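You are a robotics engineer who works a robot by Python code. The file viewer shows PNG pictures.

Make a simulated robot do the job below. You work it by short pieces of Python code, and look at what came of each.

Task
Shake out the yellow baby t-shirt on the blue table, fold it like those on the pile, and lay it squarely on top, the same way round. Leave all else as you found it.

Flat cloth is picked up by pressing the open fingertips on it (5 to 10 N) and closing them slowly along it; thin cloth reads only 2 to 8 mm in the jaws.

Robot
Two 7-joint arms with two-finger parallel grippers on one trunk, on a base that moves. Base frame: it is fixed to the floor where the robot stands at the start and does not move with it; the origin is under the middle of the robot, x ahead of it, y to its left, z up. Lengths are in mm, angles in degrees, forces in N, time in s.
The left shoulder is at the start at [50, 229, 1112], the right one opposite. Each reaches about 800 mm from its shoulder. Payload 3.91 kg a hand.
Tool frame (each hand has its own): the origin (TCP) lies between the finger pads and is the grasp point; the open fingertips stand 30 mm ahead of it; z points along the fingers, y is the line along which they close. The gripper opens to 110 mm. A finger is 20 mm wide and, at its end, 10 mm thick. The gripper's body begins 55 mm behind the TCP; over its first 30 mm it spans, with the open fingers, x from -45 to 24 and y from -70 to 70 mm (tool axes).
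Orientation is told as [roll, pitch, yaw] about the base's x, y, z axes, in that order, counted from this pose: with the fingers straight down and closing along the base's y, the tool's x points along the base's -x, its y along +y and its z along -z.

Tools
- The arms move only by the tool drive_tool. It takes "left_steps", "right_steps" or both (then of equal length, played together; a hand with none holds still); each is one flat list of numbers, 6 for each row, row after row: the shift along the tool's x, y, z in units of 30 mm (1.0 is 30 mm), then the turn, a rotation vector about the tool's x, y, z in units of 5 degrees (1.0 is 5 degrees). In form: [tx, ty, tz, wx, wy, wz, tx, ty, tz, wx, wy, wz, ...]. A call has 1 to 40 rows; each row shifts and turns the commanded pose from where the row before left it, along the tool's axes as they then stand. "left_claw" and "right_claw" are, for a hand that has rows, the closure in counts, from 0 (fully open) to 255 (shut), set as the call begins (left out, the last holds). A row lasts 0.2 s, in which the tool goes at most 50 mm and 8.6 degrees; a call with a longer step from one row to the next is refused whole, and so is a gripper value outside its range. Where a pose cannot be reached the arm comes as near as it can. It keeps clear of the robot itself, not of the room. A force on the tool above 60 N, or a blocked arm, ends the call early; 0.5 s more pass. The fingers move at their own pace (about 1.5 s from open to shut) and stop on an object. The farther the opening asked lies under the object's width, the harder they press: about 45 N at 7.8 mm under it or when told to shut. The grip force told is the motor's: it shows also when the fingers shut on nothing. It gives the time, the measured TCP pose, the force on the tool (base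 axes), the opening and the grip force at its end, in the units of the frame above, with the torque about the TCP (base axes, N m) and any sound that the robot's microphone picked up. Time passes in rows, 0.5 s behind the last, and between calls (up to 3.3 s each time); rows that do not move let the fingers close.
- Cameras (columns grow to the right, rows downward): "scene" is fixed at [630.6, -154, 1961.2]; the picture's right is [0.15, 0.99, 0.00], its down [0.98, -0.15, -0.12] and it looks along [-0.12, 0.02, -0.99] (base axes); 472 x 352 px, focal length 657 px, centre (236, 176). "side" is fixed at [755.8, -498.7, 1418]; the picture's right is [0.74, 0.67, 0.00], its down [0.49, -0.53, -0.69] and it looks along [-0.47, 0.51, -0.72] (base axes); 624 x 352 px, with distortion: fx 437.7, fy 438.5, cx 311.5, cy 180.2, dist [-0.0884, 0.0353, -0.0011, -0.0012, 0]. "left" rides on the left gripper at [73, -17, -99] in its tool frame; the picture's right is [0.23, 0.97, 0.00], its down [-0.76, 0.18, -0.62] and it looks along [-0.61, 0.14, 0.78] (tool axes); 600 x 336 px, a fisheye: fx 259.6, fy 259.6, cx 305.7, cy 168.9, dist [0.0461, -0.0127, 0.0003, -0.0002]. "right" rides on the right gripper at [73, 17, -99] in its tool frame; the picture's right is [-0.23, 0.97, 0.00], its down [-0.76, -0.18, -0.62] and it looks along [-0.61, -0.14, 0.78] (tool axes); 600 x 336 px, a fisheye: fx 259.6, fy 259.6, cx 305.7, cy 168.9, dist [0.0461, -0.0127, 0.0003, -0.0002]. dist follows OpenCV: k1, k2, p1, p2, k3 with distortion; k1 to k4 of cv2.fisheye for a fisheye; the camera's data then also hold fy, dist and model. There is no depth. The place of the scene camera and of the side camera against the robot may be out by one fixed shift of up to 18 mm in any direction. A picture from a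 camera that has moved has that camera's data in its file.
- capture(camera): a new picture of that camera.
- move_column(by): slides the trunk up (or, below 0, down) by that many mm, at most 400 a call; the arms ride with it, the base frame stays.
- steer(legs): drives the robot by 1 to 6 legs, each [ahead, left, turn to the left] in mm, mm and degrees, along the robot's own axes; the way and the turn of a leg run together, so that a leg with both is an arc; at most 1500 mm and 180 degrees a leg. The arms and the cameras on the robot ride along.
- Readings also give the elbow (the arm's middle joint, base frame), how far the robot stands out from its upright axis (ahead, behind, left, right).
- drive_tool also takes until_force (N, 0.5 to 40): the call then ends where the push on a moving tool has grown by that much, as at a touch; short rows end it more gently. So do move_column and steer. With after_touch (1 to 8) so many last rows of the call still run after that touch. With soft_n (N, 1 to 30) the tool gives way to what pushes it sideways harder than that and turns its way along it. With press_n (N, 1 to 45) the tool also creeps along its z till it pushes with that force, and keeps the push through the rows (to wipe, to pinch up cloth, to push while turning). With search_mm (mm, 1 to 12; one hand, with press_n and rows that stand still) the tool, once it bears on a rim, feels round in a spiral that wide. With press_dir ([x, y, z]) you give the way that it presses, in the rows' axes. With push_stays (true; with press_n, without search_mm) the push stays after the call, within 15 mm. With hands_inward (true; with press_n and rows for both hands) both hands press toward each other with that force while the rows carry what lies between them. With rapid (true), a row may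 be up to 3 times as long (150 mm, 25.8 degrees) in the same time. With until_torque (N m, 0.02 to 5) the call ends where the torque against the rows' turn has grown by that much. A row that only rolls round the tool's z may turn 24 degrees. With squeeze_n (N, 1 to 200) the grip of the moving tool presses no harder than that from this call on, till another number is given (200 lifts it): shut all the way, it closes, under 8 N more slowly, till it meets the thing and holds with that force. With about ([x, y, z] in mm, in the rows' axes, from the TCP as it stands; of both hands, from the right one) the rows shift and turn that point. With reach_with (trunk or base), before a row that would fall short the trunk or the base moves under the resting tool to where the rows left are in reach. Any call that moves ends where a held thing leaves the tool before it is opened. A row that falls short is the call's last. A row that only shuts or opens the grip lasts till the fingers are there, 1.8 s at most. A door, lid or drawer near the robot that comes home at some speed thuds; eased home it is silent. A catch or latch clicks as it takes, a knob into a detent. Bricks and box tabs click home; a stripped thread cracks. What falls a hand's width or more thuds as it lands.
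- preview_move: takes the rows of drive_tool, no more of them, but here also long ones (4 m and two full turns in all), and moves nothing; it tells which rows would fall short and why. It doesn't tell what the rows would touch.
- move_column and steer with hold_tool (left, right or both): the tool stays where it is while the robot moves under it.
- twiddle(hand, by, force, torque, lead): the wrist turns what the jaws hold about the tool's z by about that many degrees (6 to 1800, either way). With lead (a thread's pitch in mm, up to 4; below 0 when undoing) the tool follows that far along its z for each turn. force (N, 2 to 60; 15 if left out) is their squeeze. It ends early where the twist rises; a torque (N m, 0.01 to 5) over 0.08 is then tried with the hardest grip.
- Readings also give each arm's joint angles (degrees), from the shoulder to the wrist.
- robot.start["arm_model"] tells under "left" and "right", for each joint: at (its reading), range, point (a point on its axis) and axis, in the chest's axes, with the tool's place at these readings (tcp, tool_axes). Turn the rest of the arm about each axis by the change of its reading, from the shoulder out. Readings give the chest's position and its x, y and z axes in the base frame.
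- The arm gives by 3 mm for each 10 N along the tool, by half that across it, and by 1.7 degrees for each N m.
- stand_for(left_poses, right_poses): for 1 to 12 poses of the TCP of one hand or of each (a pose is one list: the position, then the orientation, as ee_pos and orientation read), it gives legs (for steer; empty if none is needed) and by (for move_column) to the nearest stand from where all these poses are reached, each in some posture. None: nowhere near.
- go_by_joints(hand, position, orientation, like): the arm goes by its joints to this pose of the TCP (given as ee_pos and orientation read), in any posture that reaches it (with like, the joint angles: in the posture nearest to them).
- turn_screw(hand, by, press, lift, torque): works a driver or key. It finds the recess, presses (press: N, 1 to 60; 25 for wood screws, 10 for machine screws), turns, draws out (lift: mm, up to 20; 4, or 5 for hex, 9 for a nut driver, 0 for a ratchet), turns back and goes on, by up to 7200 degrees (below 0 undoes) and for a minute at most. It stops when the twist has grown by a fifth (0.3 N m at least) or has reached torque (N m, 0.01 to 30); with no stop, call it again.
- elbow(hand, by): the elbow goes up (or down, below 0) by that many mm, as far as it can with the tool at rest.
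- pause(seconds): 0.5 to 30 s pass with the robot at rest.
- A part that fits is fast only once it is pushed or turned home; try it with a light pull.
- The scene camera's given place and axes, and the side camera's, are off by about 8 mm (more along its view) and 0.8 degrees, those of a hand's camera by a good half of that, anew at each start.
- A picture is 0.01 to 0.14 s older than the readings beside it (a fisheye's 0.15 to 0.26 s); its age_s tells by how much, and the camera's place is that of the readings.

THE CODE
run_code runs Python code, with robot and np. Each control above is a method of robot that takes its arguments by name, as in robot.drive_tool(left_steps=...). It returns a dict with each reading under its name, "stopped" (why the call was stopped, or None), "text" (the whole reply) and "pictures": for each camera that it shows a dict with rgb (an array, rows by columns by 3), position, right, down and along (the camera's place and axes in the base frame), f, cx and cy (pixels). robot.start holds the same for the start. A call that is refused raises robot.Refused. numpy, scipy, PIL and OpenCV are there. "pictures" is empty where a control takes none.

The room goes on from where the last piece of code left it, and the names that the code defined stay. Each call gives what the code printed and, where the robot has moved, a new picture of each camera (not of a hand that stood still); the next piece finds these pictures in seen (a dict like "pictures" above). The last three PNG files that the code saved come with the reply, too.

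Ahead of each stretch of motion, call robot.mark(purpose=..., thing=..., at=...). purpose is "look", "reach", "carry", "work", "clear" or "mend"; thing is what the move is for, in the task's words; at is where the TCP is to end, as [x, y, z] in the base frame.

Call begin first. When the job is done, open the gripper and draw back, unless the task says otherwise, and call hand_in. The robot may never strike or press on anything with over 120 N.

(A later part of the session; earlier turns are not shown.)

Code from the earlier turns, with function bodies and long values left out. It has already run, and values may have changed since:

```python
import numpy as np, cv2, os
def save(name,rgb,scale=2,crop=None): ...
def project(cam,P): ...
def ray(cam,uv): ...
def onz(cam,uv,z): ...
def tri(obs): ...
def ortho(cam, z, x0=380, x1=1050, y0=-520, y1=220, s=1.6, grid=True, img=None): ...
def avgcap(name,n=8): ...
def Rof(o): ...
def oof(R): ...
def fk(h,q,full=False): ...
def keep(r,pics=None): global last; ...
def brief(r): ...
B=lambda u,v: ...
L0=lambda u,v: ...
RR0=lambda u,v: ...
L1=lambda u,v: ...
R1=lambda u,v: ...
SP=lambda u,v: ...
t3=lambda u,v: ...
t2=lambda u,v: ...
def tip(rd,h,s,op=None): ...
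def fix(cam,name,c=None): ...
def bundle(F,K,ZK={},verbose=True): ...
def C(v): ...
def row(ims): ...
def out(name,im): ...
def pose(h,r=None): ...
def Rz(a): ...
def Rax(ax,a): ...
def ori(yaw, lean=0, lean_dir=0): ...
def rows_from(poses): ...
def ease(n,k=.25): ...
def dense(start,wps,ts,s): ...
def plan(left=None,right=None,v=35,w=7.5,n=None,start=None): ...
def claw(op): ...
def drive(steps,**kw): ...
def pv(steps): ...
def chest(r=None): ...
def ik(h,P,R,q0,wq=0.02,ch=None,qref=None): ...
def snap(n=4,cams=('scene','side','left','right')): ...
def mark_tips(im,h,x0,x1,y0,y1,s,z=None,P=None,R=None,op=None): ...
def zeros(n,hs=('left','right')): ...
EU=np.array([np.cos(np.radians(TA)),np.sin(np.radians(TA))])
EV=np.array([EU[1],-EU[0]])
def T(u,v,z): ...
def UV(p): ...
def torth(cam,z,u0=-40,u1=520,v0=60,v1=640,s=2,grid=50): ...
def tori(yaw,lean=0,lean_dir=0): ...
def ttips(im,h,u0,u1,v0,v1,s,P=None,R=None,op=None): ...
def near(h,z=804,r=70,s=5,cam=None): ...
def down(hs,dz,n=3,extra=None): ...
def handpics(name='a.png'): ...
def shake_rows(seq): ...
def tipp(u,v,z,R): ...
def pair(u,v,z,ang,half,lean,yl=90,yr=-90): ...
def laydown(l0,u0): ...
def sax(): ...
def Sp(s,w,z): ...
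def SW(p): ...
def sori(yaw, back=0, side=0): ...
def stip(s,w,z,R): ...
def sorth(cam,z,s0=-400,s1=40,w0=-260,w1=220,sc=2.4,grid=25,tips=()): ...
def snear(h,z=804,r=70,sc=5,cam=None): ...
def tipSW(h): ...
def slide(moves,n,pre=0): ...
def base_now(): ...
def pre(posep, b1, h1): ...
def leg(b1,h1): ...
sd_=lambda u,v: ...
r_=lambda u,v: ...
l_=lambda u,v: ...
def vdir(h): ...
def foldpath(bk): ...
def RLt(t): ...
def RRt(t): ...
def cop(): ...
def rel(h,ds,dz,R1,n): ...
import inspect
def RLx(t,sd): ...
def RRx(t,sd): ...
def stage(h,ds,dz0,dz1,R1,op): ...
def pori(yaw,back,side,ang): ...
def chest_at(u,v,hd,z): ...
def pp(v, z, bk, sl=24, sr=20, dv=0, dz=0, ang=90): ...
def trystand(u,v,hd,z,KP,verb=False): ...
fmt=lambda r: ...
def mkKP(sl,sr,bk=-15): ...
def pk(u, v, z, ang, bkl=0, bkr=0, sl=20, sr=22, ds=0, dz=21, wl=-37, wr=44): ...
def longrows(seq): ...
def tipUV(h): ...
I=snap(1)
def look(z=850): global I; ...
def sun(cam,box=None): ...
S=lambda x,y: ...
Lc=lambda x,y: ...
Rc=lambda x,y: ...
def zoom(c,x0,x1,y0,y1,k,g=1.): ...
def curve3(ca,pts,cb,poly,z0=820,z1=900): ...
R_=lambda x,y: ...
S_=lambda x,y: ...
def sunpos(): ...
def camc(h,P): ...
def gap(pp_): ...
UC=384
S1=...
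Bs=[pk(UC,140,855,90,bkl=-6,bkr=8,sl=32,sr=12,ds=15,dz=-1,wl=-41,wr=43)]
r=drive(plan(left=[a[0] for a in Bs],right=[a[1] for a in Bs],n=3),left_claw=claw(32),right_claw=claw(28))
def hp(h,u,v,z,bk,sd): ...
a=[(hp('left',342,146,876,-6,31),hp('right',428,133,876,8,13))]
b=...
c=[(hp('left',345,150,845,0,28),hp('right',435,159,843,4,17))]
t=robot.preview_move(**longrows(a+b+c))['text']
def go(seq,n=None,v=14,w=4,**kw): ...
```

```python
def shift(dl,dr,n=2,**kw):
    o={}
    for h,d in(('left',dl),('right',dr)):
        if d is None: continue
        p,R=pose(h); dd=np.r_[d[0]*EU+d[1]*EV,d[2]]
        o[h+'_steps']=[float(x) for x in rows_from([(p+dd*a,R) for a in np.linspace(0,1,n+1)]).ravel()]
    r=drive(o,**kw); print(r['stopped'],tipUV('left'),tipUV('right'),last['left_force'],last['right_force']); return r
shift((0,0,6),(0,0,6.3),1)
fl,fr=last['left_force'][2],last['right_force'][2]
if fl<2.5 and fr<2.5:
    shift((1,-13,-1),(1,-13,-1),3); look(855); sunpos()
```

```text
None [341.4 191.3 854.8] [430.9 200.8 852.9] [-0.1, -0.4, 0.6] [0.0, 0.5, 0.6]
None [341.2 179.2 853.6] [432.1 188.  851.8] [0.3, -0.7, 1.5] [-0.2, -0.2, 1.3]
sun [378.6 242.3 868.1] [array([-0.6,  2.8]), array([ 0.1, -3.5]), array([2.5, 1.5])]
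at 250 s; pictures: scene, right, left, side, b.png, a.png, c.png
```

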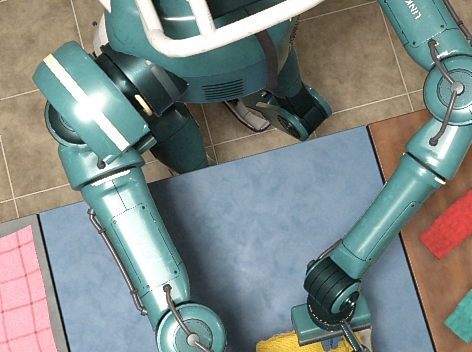

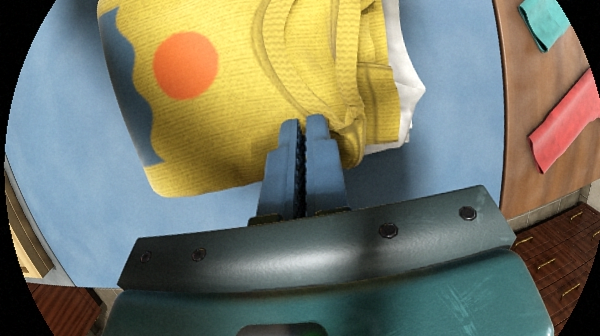

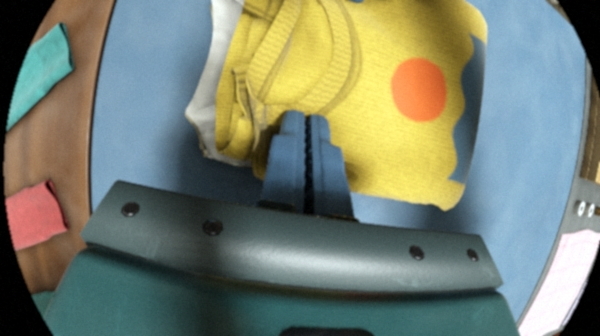

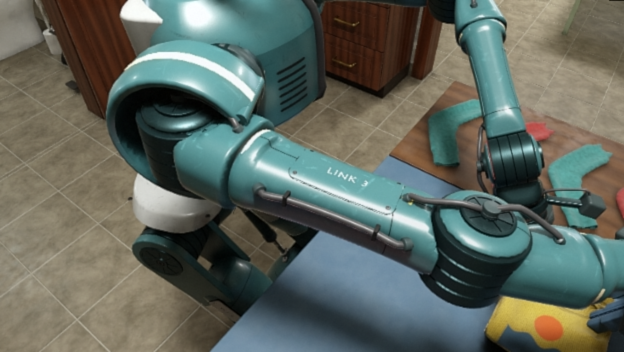

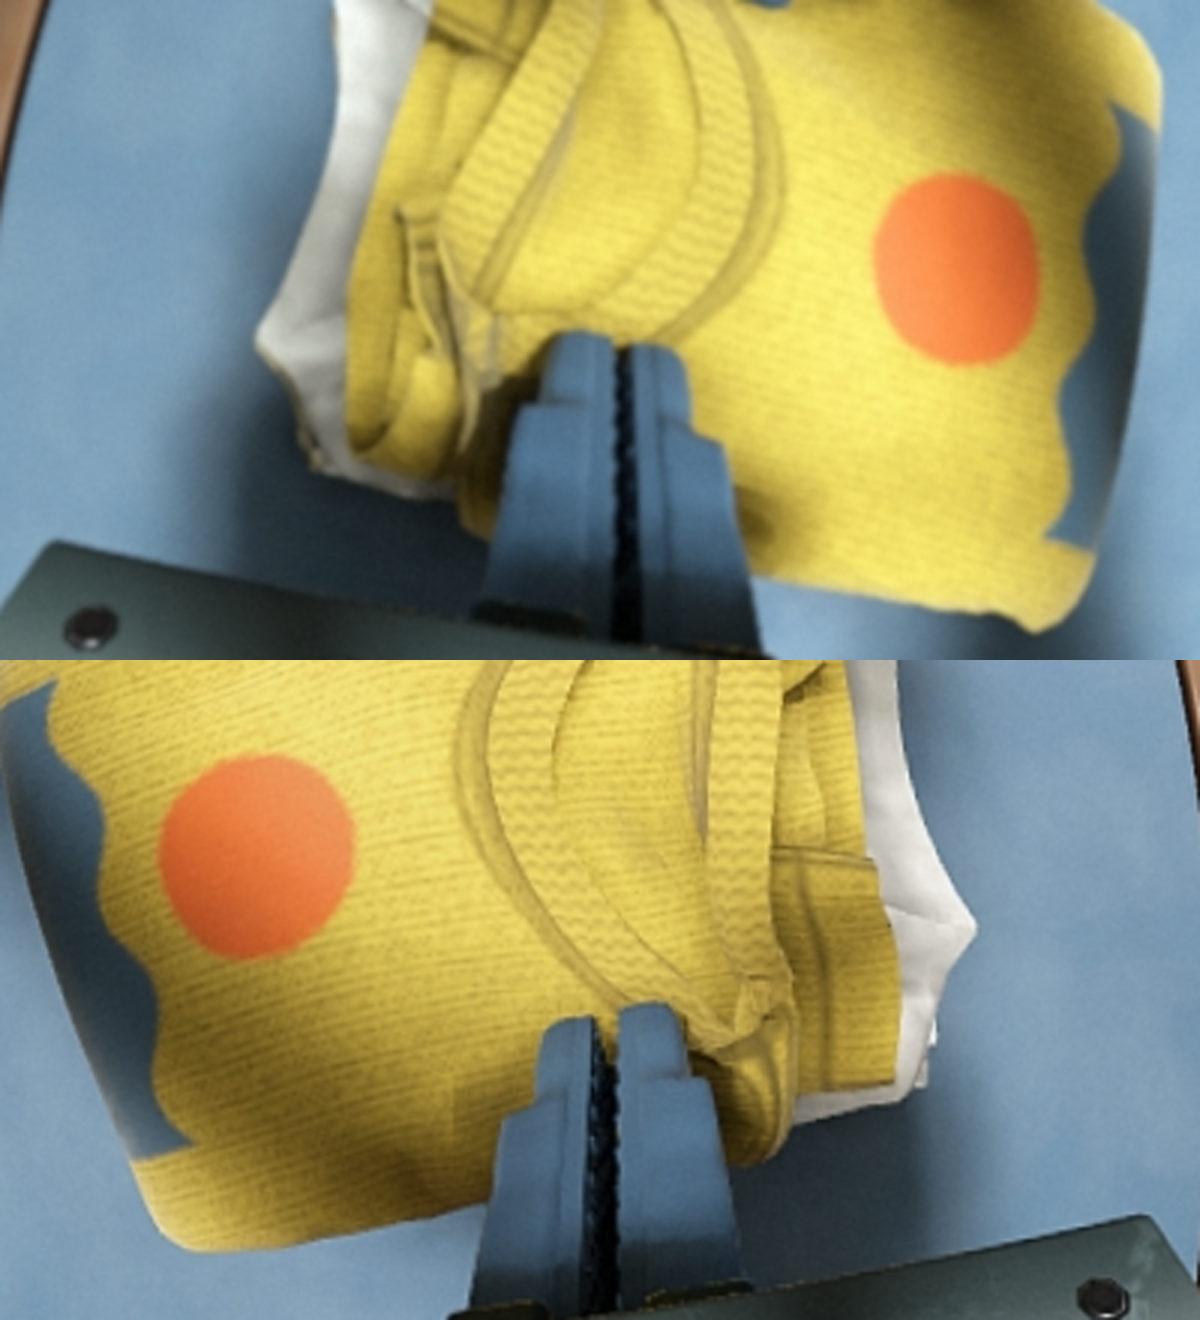

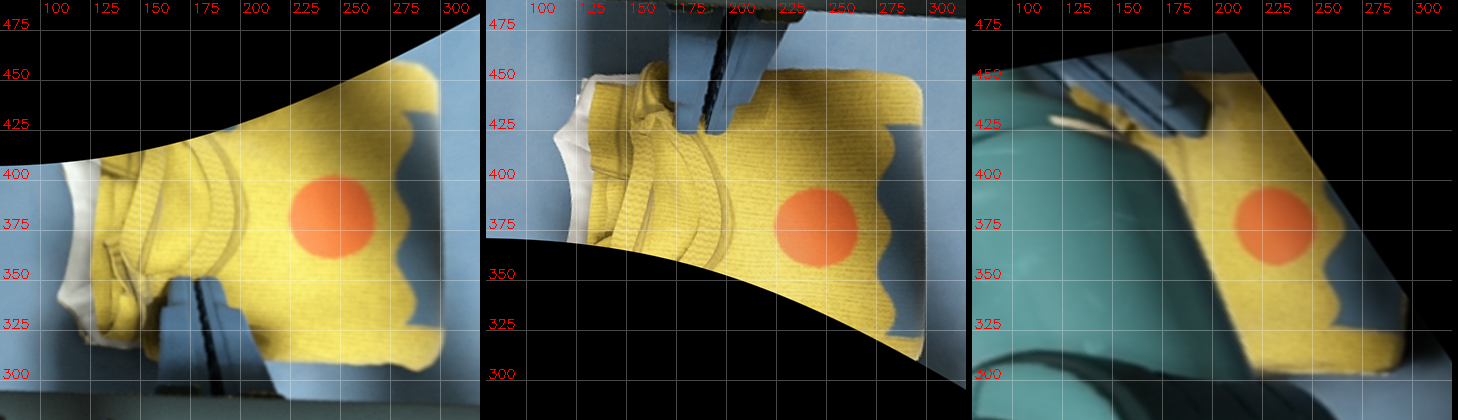

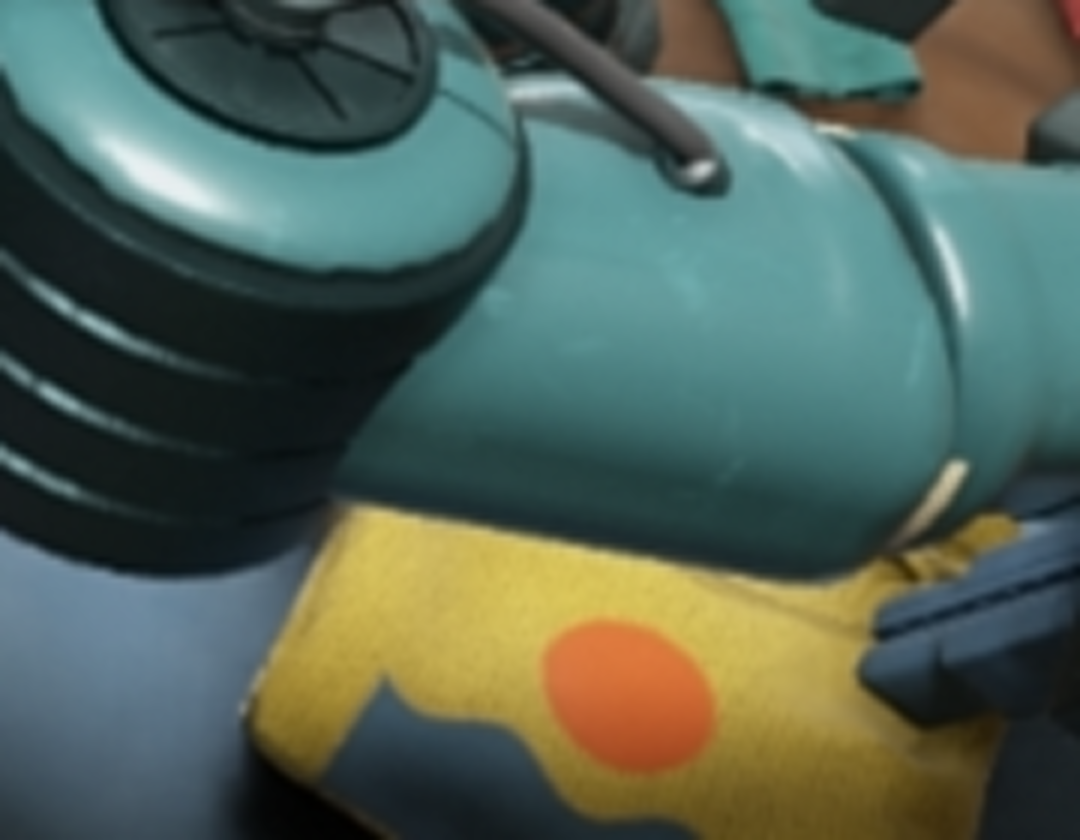

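```python
out('a.png',row([torth(I[h],828,290,480,80,180,4,25) for h in('left','right')]))
out('b.png',row([torth(c_,812,260,340,80,320,3,25) for c_ in(I['scene'],)]))
import os; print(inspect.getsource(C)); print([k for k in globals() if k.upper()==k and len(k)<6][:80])
```

```text
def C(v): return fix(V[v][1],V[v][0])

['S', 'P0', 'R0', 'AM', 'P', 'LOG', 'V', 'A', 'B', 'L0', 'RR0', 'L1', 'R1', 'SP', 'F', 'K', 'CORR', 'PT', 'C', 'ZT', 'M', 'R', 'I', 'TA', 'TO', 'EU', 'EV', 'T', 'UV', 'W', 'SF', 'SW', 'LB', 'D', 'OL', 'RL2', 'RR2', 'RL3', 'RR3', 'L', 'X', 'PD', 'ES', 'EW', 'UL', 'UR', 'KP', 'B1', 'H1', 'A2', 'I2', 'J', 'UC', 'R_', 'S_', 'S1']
at 250 s; pictures: a.png, b.png
```

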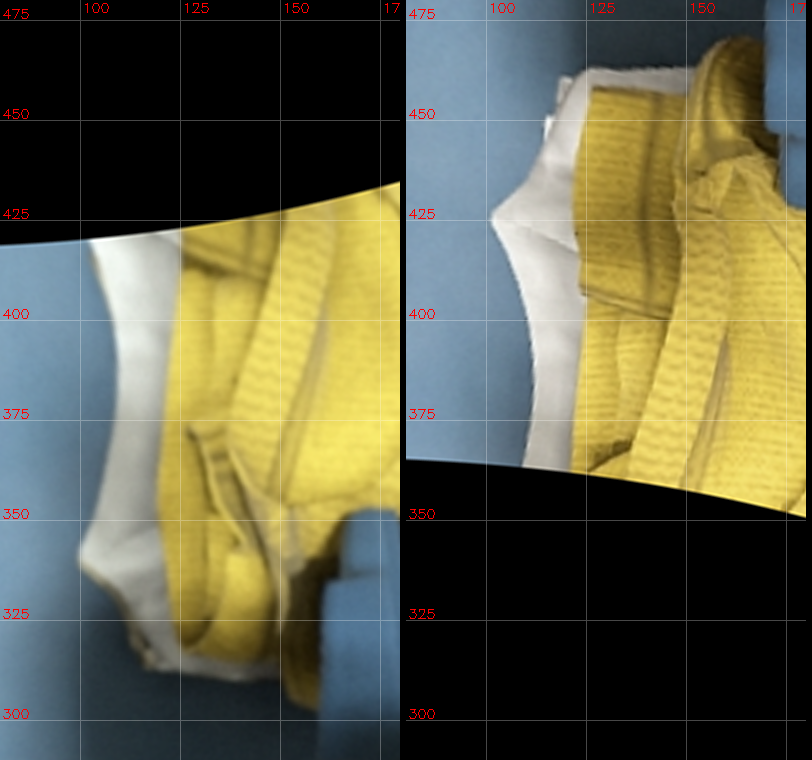

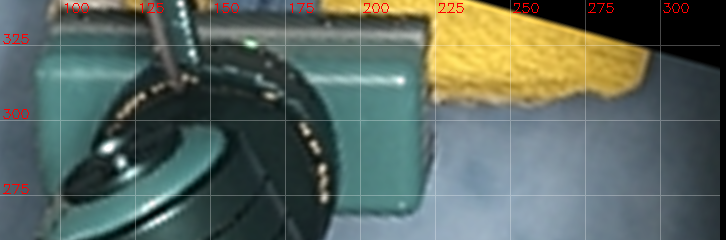

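```python
shift((0,0,1.4),(0,0,1.3),1)
shift((1,-12,0),(1,-12,0),3); look(855); sunpos()
out('c.png',row([torth(I[h],828,290,480,80,180,4,25) for h in('left','right')]))
```

```text
None [341.9 178.6 854.8] [433.  187.8 852.5] [-0.2, -0.8, 0.7] [-0.1, 0.1, 0.7]
None [342.5 167.2 854.9] [433.5 175.4 852.5] [0.2, -0.6, 0.8] [-0.1, -0.3, 0.5]
sun [379.5 234.1 865.4] [array([-1.1,  2.1]), array([-0.6, -1.9]), array([1.8, 1. ])]
at 251 s; pictures: scene, right, left, side, b.png, a.png, c.png
```

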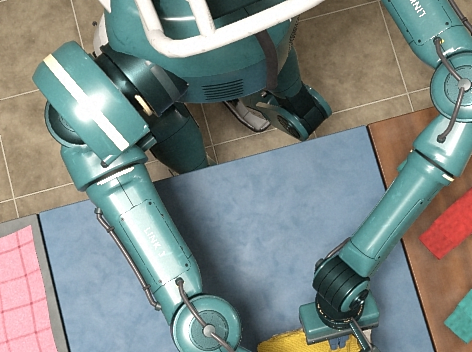

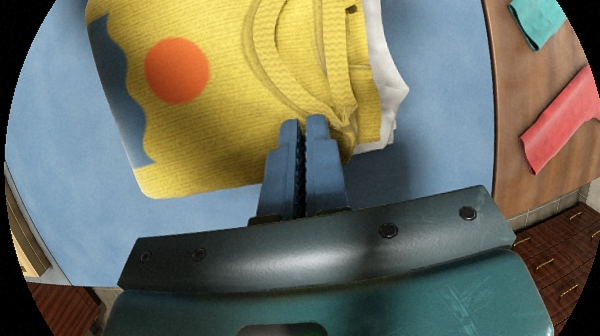

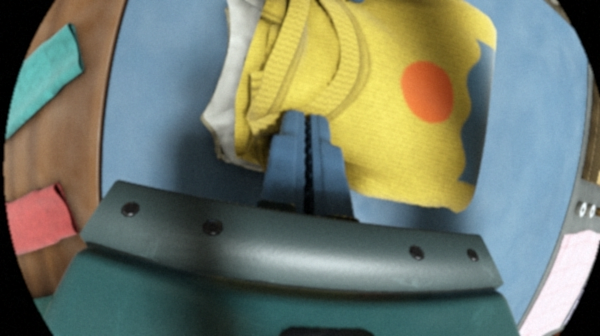

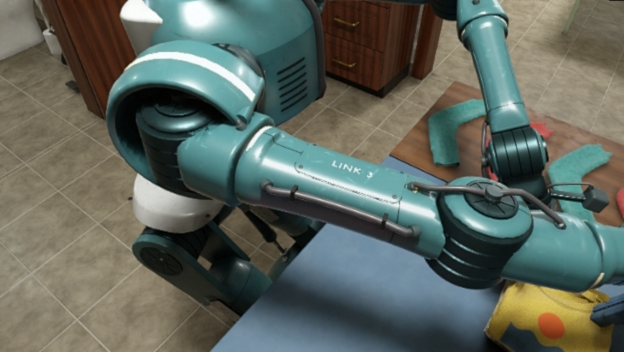

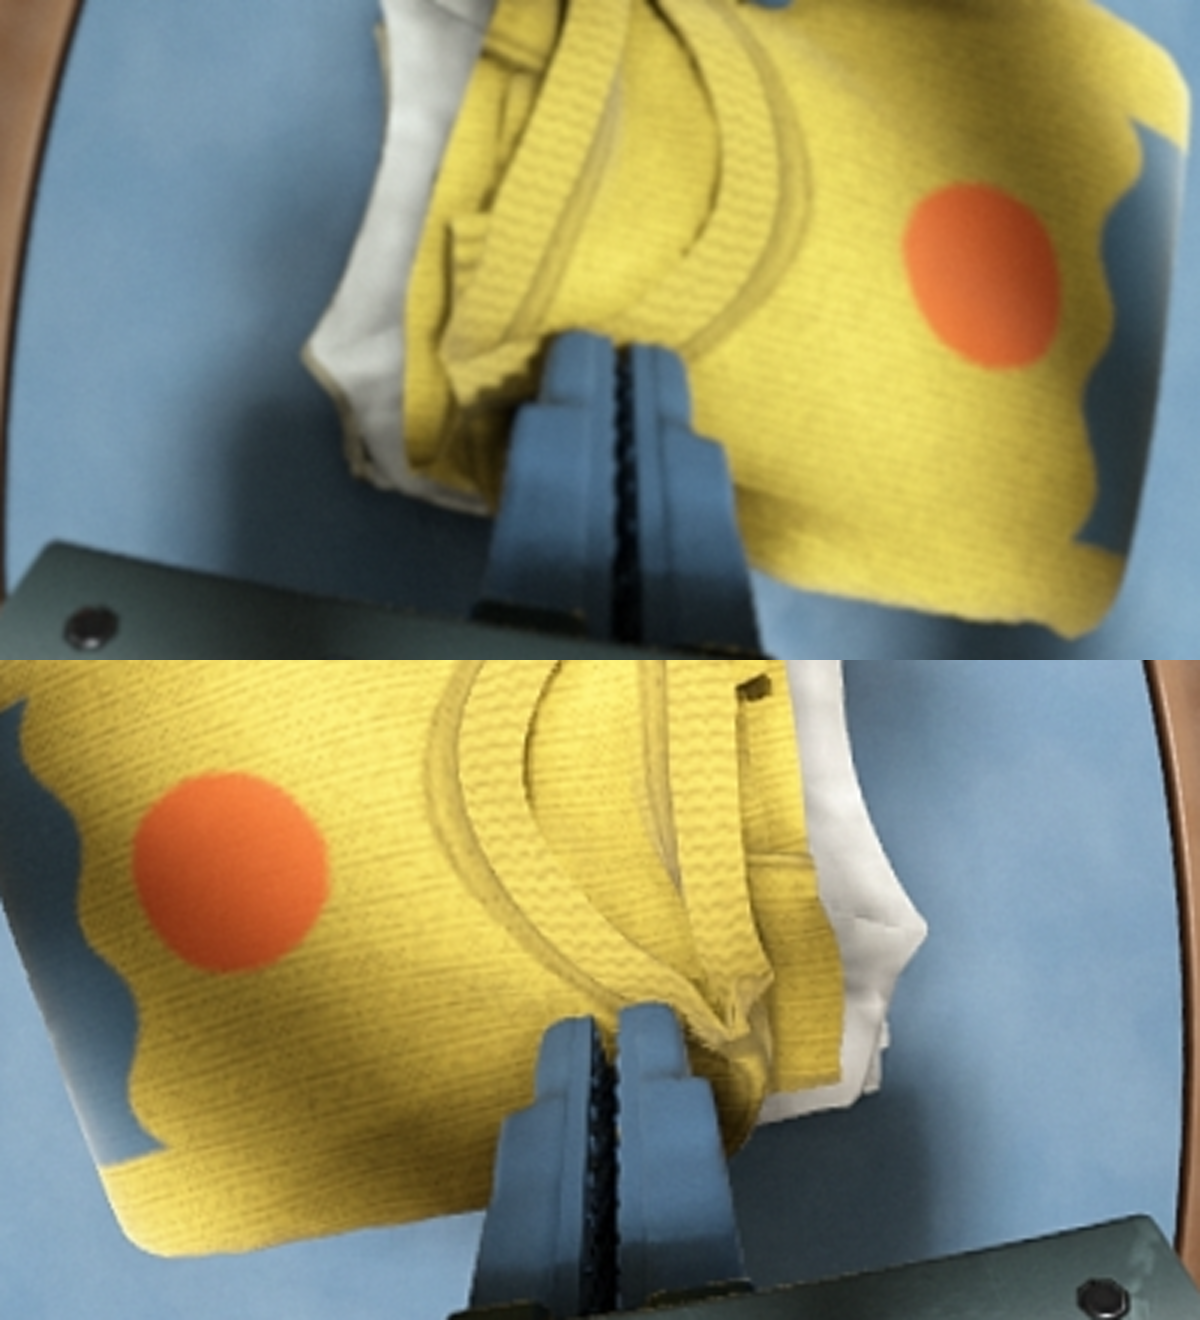

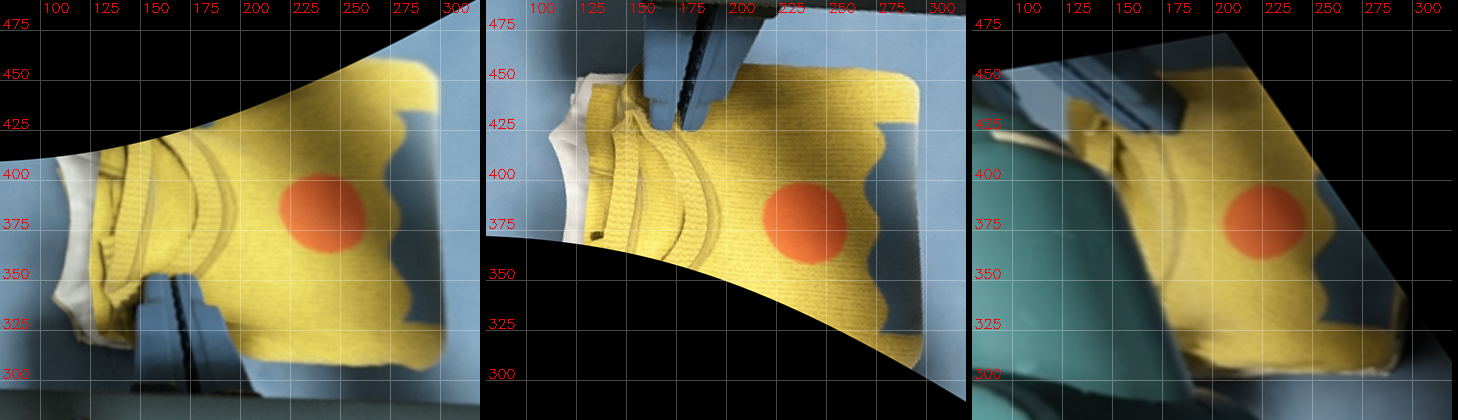

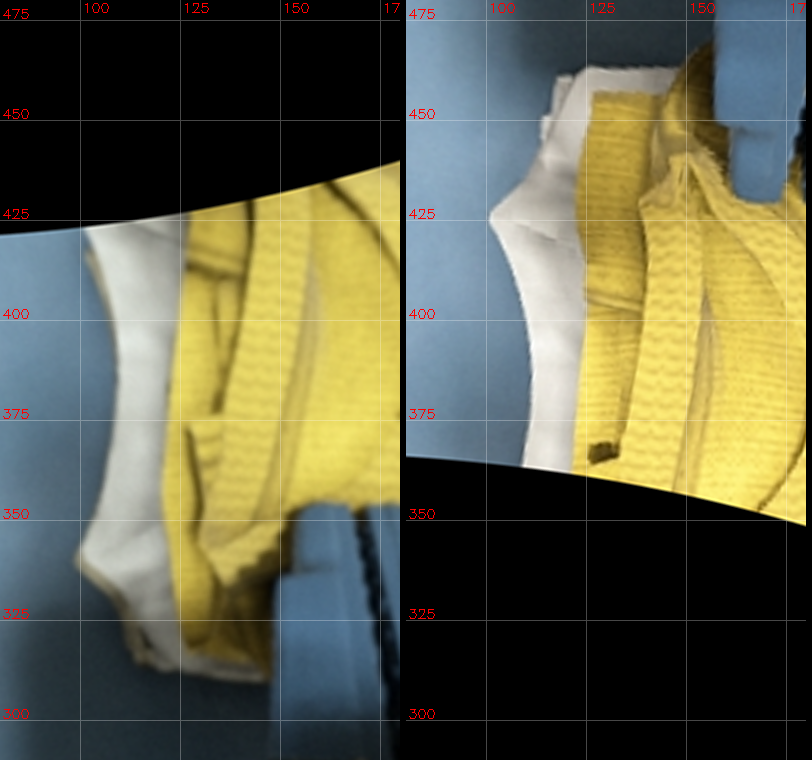

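```python
a=[(hp('left',343,164,866,-1,27),hp('right',432,172,865,5,16)),(hp('left',346,148,866,0,26),hp('right',428,155,865,6,16)),(hp('left',346,145,852,0,26),hp('right',427,152,851,6,16))]
for s_ in a: print(gap(s_))
t=robot.preview_move(**longrows(a))['text']; print(t)
if 'every row' in t:
    go(a,n=6); look(855)
    out('c.png',row([torth(I[h],845,290,480,80,180,4,25) for h in('left','right')]))
```

```text
(np.float64(45.9), array([40., 23., -4.]))
(np.float64(37.3), array([30., 22., -4.]))
(np.float64(36.5), array([29., 22., -4.]))
every row is in reach
None [346.7 144.4 852.7] [427.  151.5 851.5] [0.1, -0.2, 1.2] [-0.3, 0.1, 1.7] 1.9 3.3
at 253 s; pictures: scene, right, left, side, b.png, a.png, c.png
```

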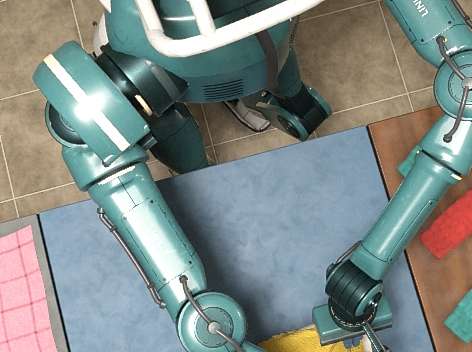

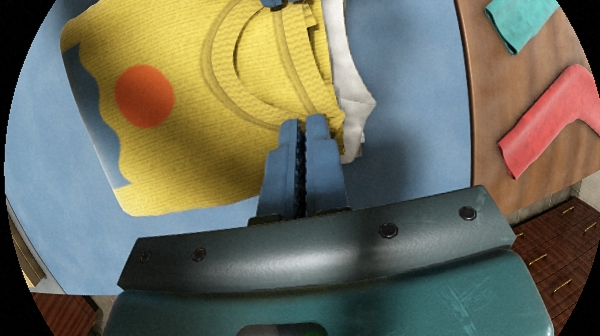

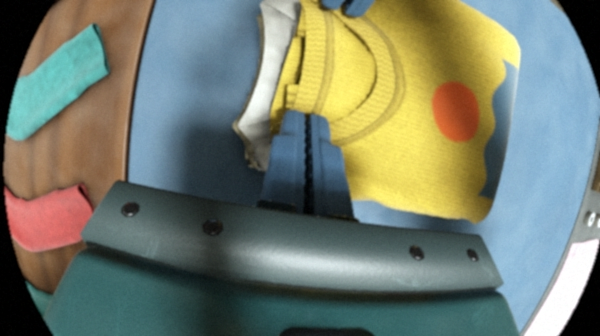

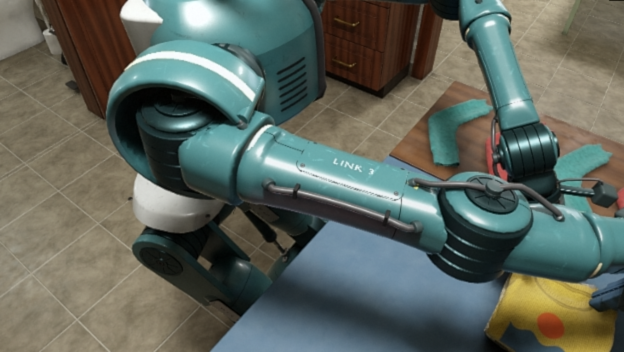

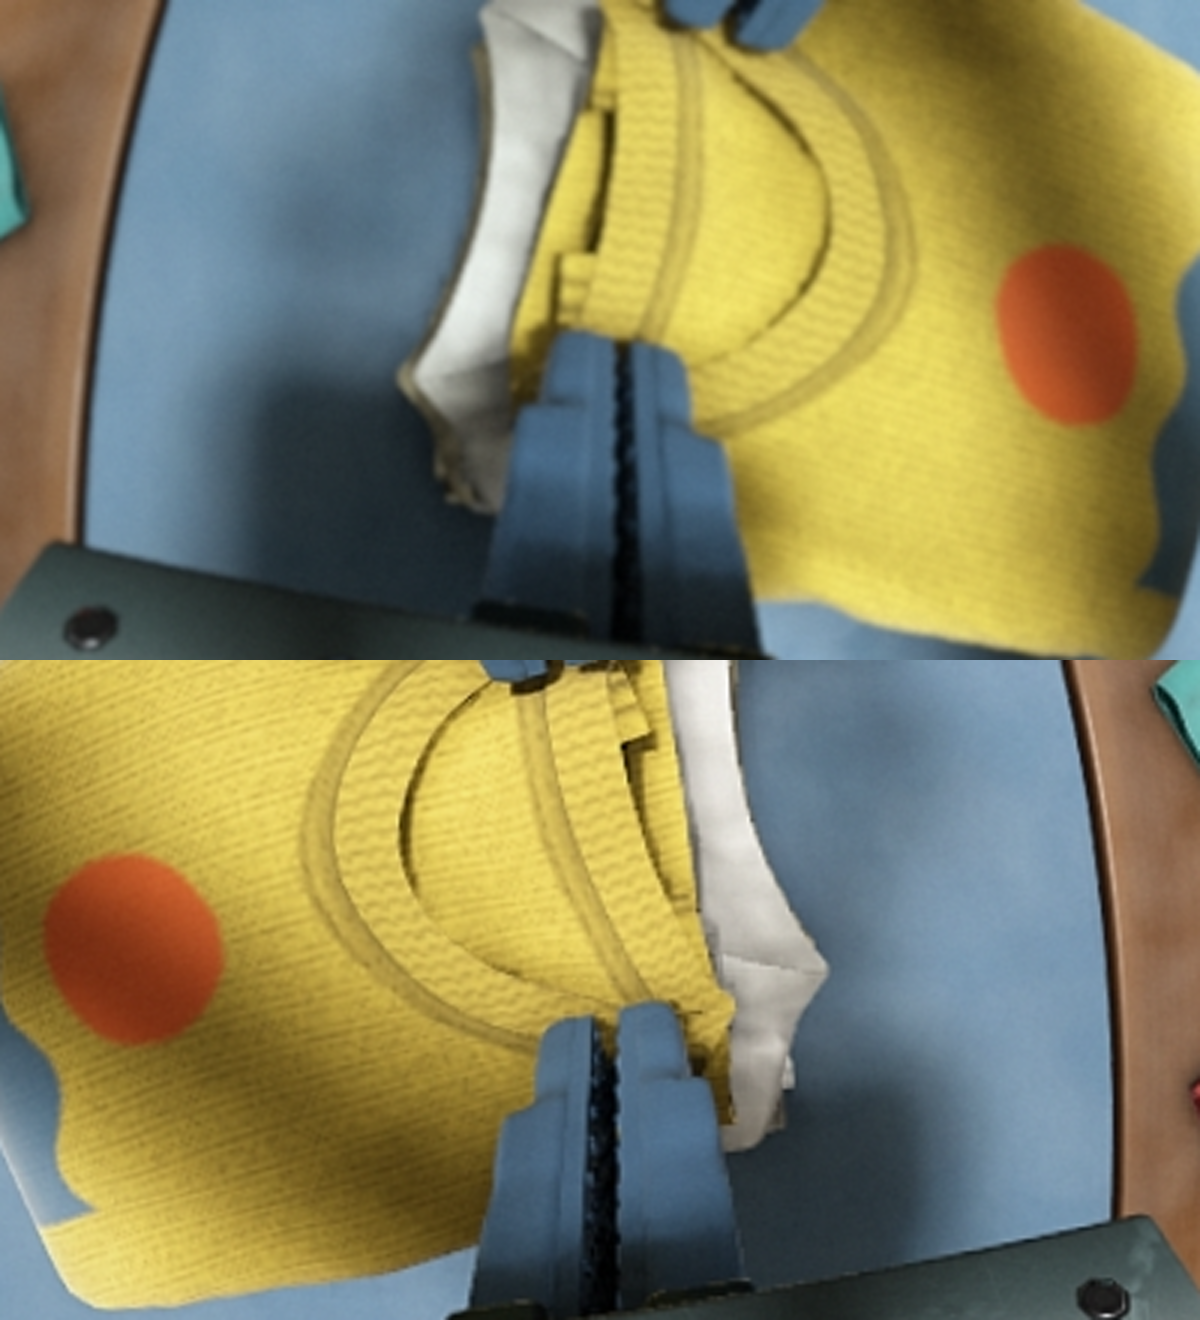

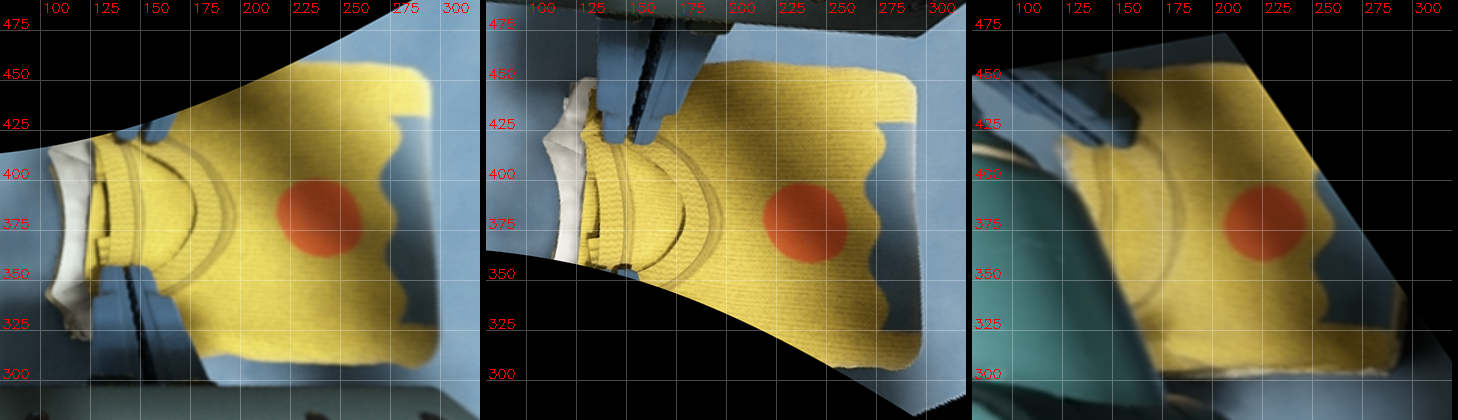

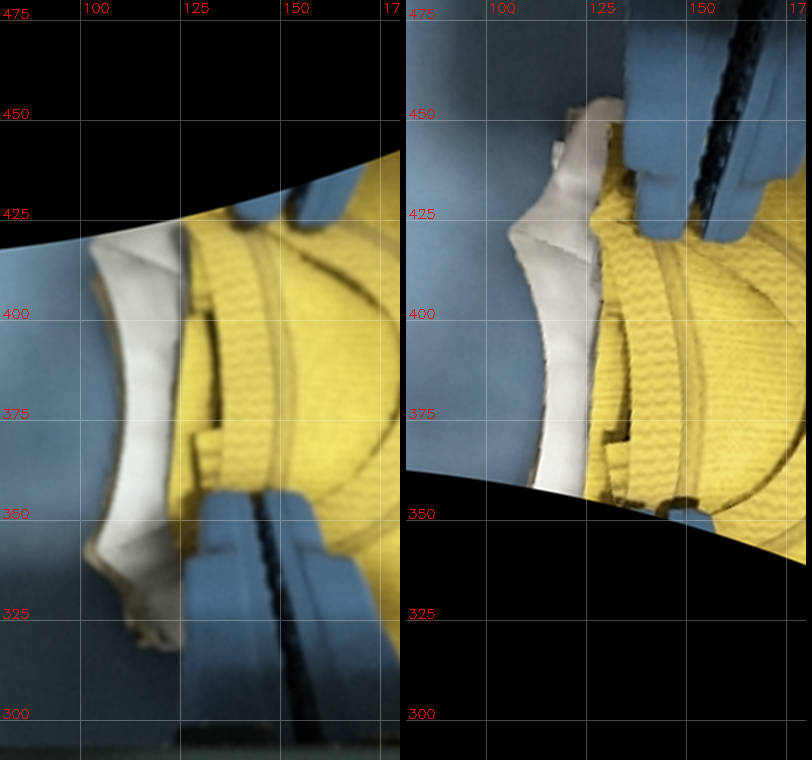

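```python
shift((0,0,.7),(0,0,1.4),1)
shift((0.5,-13,-.3),(0.5,-13,-.3),3); look(855); sunpos()
out('c.png',row([torth(I[h],845,290,480,80,180,4,25) for h in('left','right')]))
```

```text
None [346.5 144.6 852.6] [426.8 151.8 852. ] [0.1, -0.1, 1.4] [-0.2, 0.3, 0.9]
None [346.8 131.4 852.7] [426.8 138.9 852.2] [0.1, -1.0, 0.9] [0.4, 0.1, 0.4]
sun [381.2 227.1 859.8] [array([-0.4, -0.6]), array([-0.2,  3.7]), array([-1.6, -1.1])]
at 255 s; pictures: scene, right, left, side, b.png, a.png, c.png
```

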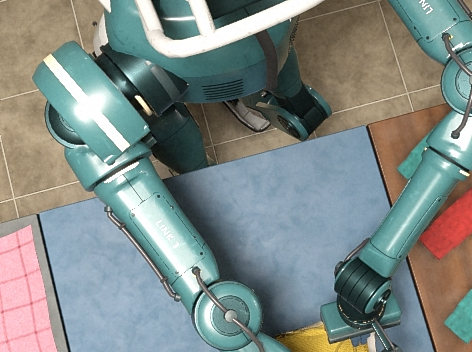

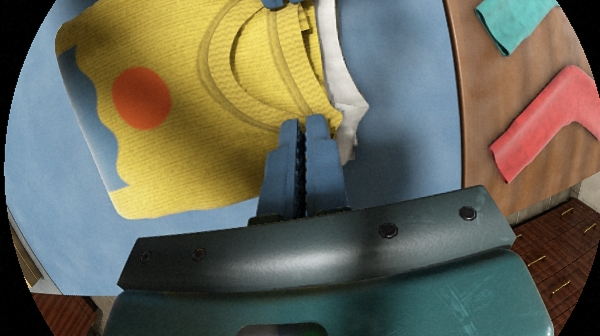

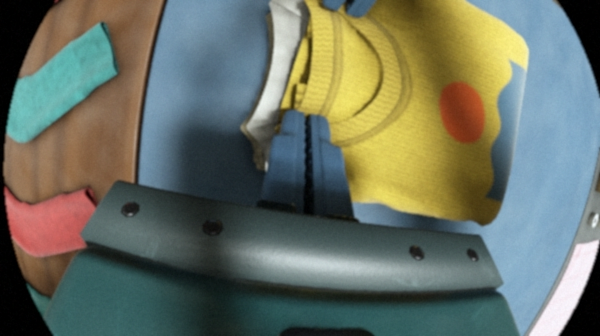

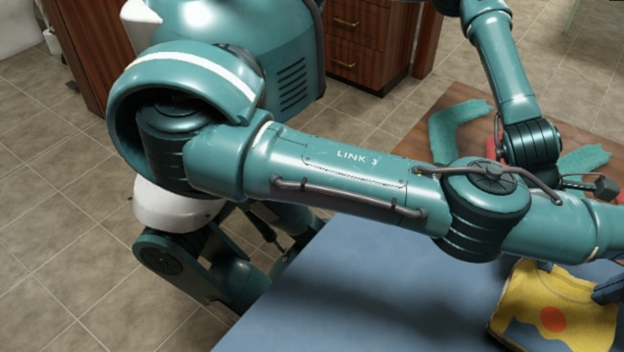

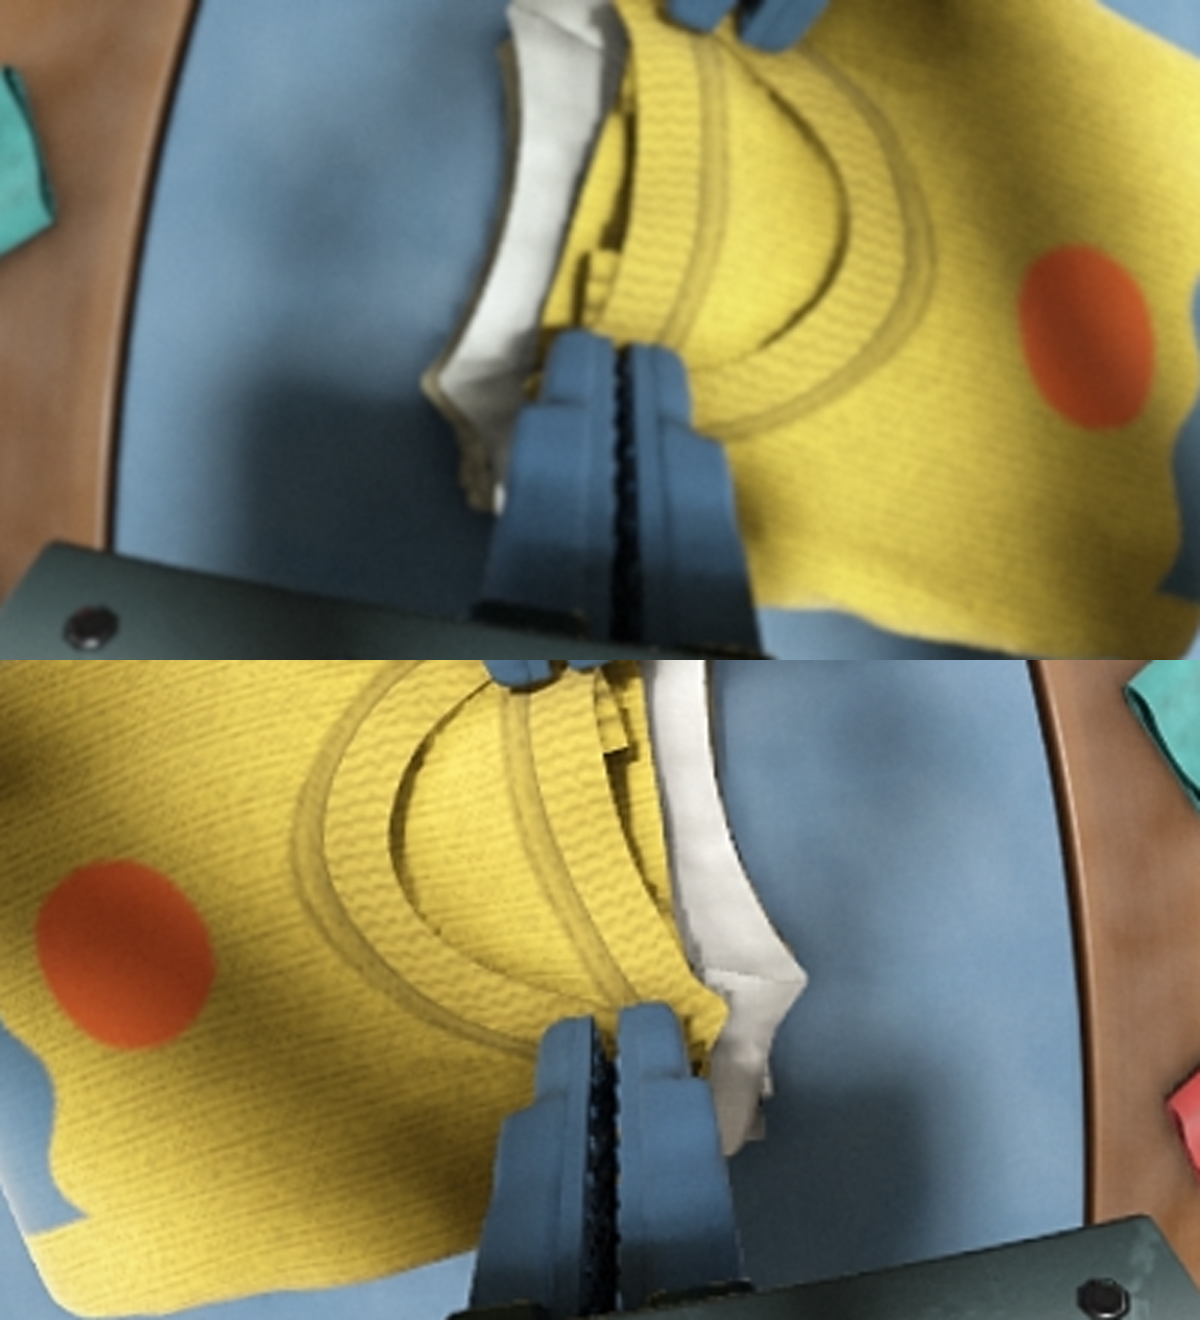

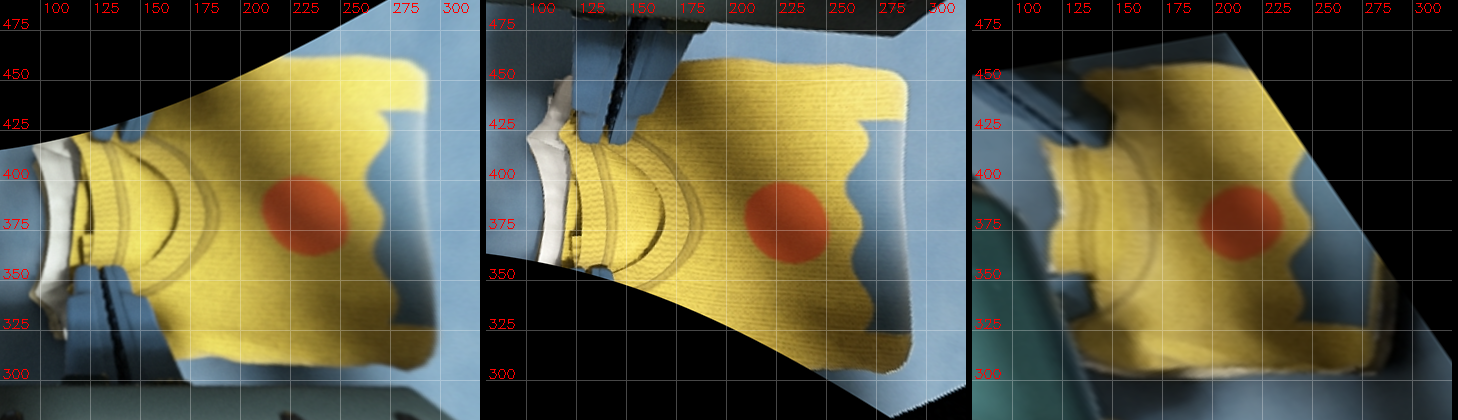

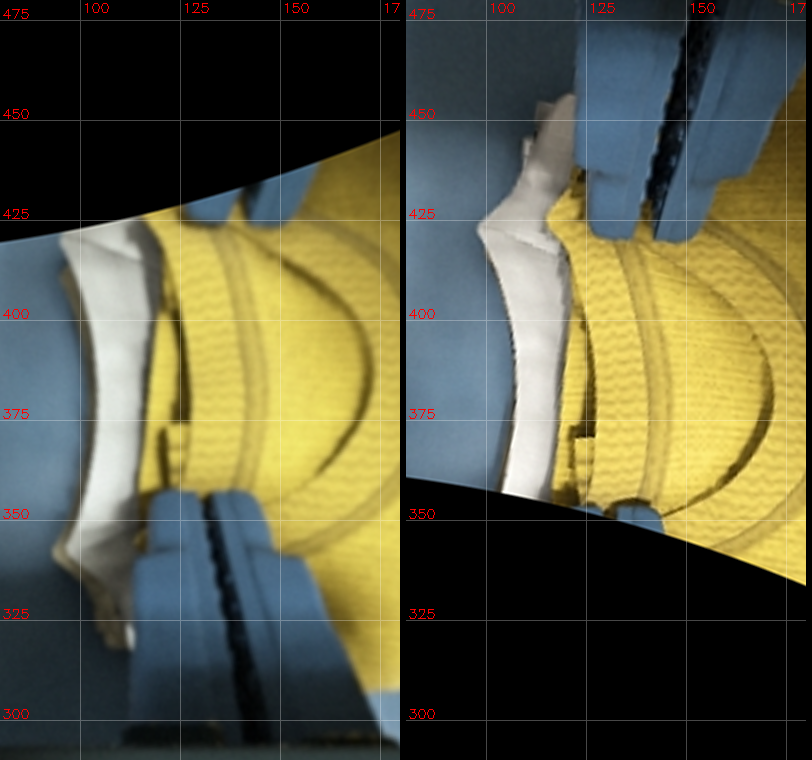

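```python
from scipy.spatial import cKDTree
def boxpts(x0,x1,y0,y1,z0,z1,d=5):
    g=np.array(np.meshgrid(np.linspace(x0,x1,int((x1-x0)/d)+2),np.linspace(y0,y1,int((y1-y0)/d)+2),np.linspace(z0,z1,int((z1-z0)/d)+2))).reshape(3,-1).T; return g
def handcloud(h,op=3):
    s=-1 if h=='left' else 1
    cc=np.array([73,17*s,-99.])-12*np.array([-.61,-.14*s,.78])
    sp=np.random.RandomState(0).randn(500,3); sp=sp/np.linalg.norm(sp,axis=1)[:,None]
    th=np.linspace(0,2*np.pi,48); cyl=np.vstack([np.c_[48*np.cos(th),48*np.sin(th),np.full(48,z)] for z in np.arange(-105,-270,-6)])
    br=np.vstack([cc*a+np.array([35,0,-135.])*(1-a)+sp[:60]*11 for a in np.linspace(0,1,8)])
    return np.vstack([boxpts(-10,10,-op/2-10,op/2+10,0,30),boxpts(-14,14,-op/2-17,op/2+17,-55,0),boxpts(-45,24,-70,70,-105,-55),cyl,cc+sp*17,br])
HC={h:handcloud(h) for h in('left','right')}
def clear(pp_):
    a=pp_[0][0]+HC['left']@pp_[0][1].T; b=pp_[1][0]+HC['right']@pp_[1][1].T
    d,i=cKDTree(a).query(b); k=np.argmin(d)
    U=np.array([UV(x) for x in a[HC['left'][:,2]<-50][::3]]); m=(U[:,0]>300)&(U[:,0]<462)&(U[:,1]>105)&(U[:,1]<300)
    return round(d[k],1),np.round(HC['left'][i[k]]),np.round(HC['right'][k]),'low over pile',round(U[m,2].min()) if m.any() else None
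print('now',clear((pose('left'),pose('right'))))
print('touch case',clear((tipp(345.5,183.8,859,pori(90,-25.5,-24,90)),tipp(427.5,164.1,862.3,pori(-90,-8,12.5,90)))))
for ul,bl,sl,ur,br,sr in((372,0,28,388,12,22),(372,-4,30,388,14,20),(370,0,30,390,16,18),(368,0,30,392,10,20)):
    s0=(hp('left',ul,78,812,bl,sl),hp('right',ur,150,852,br,sr)); s1=(hp('left',ul,106,812,bl,sl),hp('right',ur,136,852,br,sr))
    print(ul,bl,sl,ur,br,sr,clear(s0),clear(s1)); pv(longrows([s0,s1]))
```

```text
now (np.float64(4.2), array([  94.,  -10., -103.]), array([  94.,   29., -108.]), 'low over pile', 921)
touch case (np.float64(0.3), array([  95.,  -13., -102.]), array([  70.,   31., -103.]), 'low over pile', 914)
372 0 28 388 12 22 (np.float64(34.1), array([  84.,   -4., -100.]), array([ 24.,  70., -55.]), 'low over pile', 881) (np.float64(13.2), array([ 91., -19., -95.]), array([ 24.,  70., -64.]), 'low over pile', 876)
2 rows: every row is in reach
372 -4 30 388 14 20 (np.float64(40.4), array([ 24.,  65., -55.]), array([14., 18.,  0.]), 'low over pile', 883) (np.float64(15.8), array([14., 18., -5.]), array([10., 12., 30.]), 'low over pile', 875)
2 rows: every row is in reach
370 0 30 390 16 18 (np.float64(39.8), array([ 24.,  70., -55.]), array([14.,  9.,  0.]), 'low over pile', 881) (np.float64(15.5), array([ 90., -15., -95.]), array([ 24.,  70., -60.]), 'low over pile', 875)
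2 rows: every row is in reach
368 0 30 392 10 20 (np.float64(37.4), array([ 86.,  -6., -98.]), array([ 24.,  70., -60.]), 'low over pile', 883) (np.float64(21.8), array([14., 18.,  0.]), array([10.,  7., 30.]), 'low over pile', 875)
2 rows: every row is in reach
at 255 s; pictures: scene, side
```

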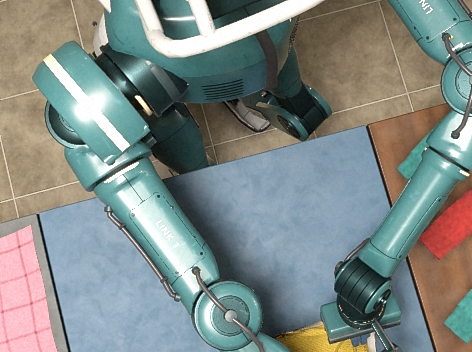

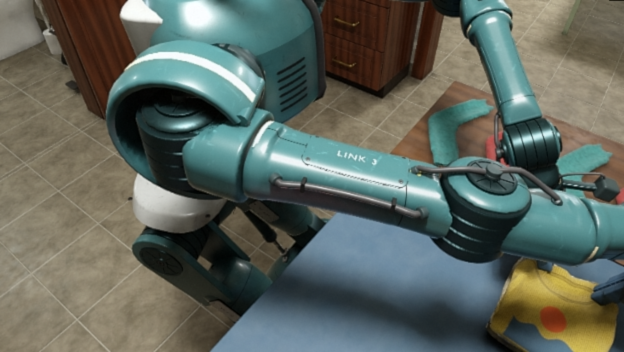

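```python
a=[(hp('left',346,127,868,-3,28),hp('right',427,139,868,7,17)),(hp('left',360,88,866,-3,30),hp('right',415,143,872,10,19)),(hp('left',370,73,842,0,30),hp('right',393,146,868,12,21)),(hp('left',370,73,813,0,30),hp('right',390,146,853,12,21))]
st=plan(left=[x[0] for x in a],right=[x[1] for x in a],v=14,w=4)
print([clear((l,r_))[0] for l,r_ in zip(plan.D['left'],plan.D['right'])])
t=robot.preview_move(**st)['text']; print(t)
if 'every row' in t:
    robot.mark(purpose='mend',thing='the pile, slid 14 mm, and the top half of the yellow baby t-shirt',at=[float(x) for x in hp('left',370,96,813,0,30)[0]])
    r=drive(st); print(r['stopped'],tipUV('left'),tipUV('right'),last['left_force'],last['right_force']); look(855)
    out('c.png',row([torth(I[h],828,290,480,50,180,4,25) for h in('left','right')]))
```

```text
[np.float64(4.2), np.float64(8.7), np.float64(18.8), np.float64(28.8), np.float64(42.8), np.float64(50.0), np.float64(50.3), np.float64(46.4), np.float64(41.9), np.float64(39.7), np.float64(38.8)]
every row is in reach
None [370.4  73.4 812.9] [389.8 146.5 853. ] [-0.3, -0.1, 0.5] [0.0, 0.4, -0.2]
at 258 s; pictures: scene, right, left, side, b.png, a.png, c.png
```

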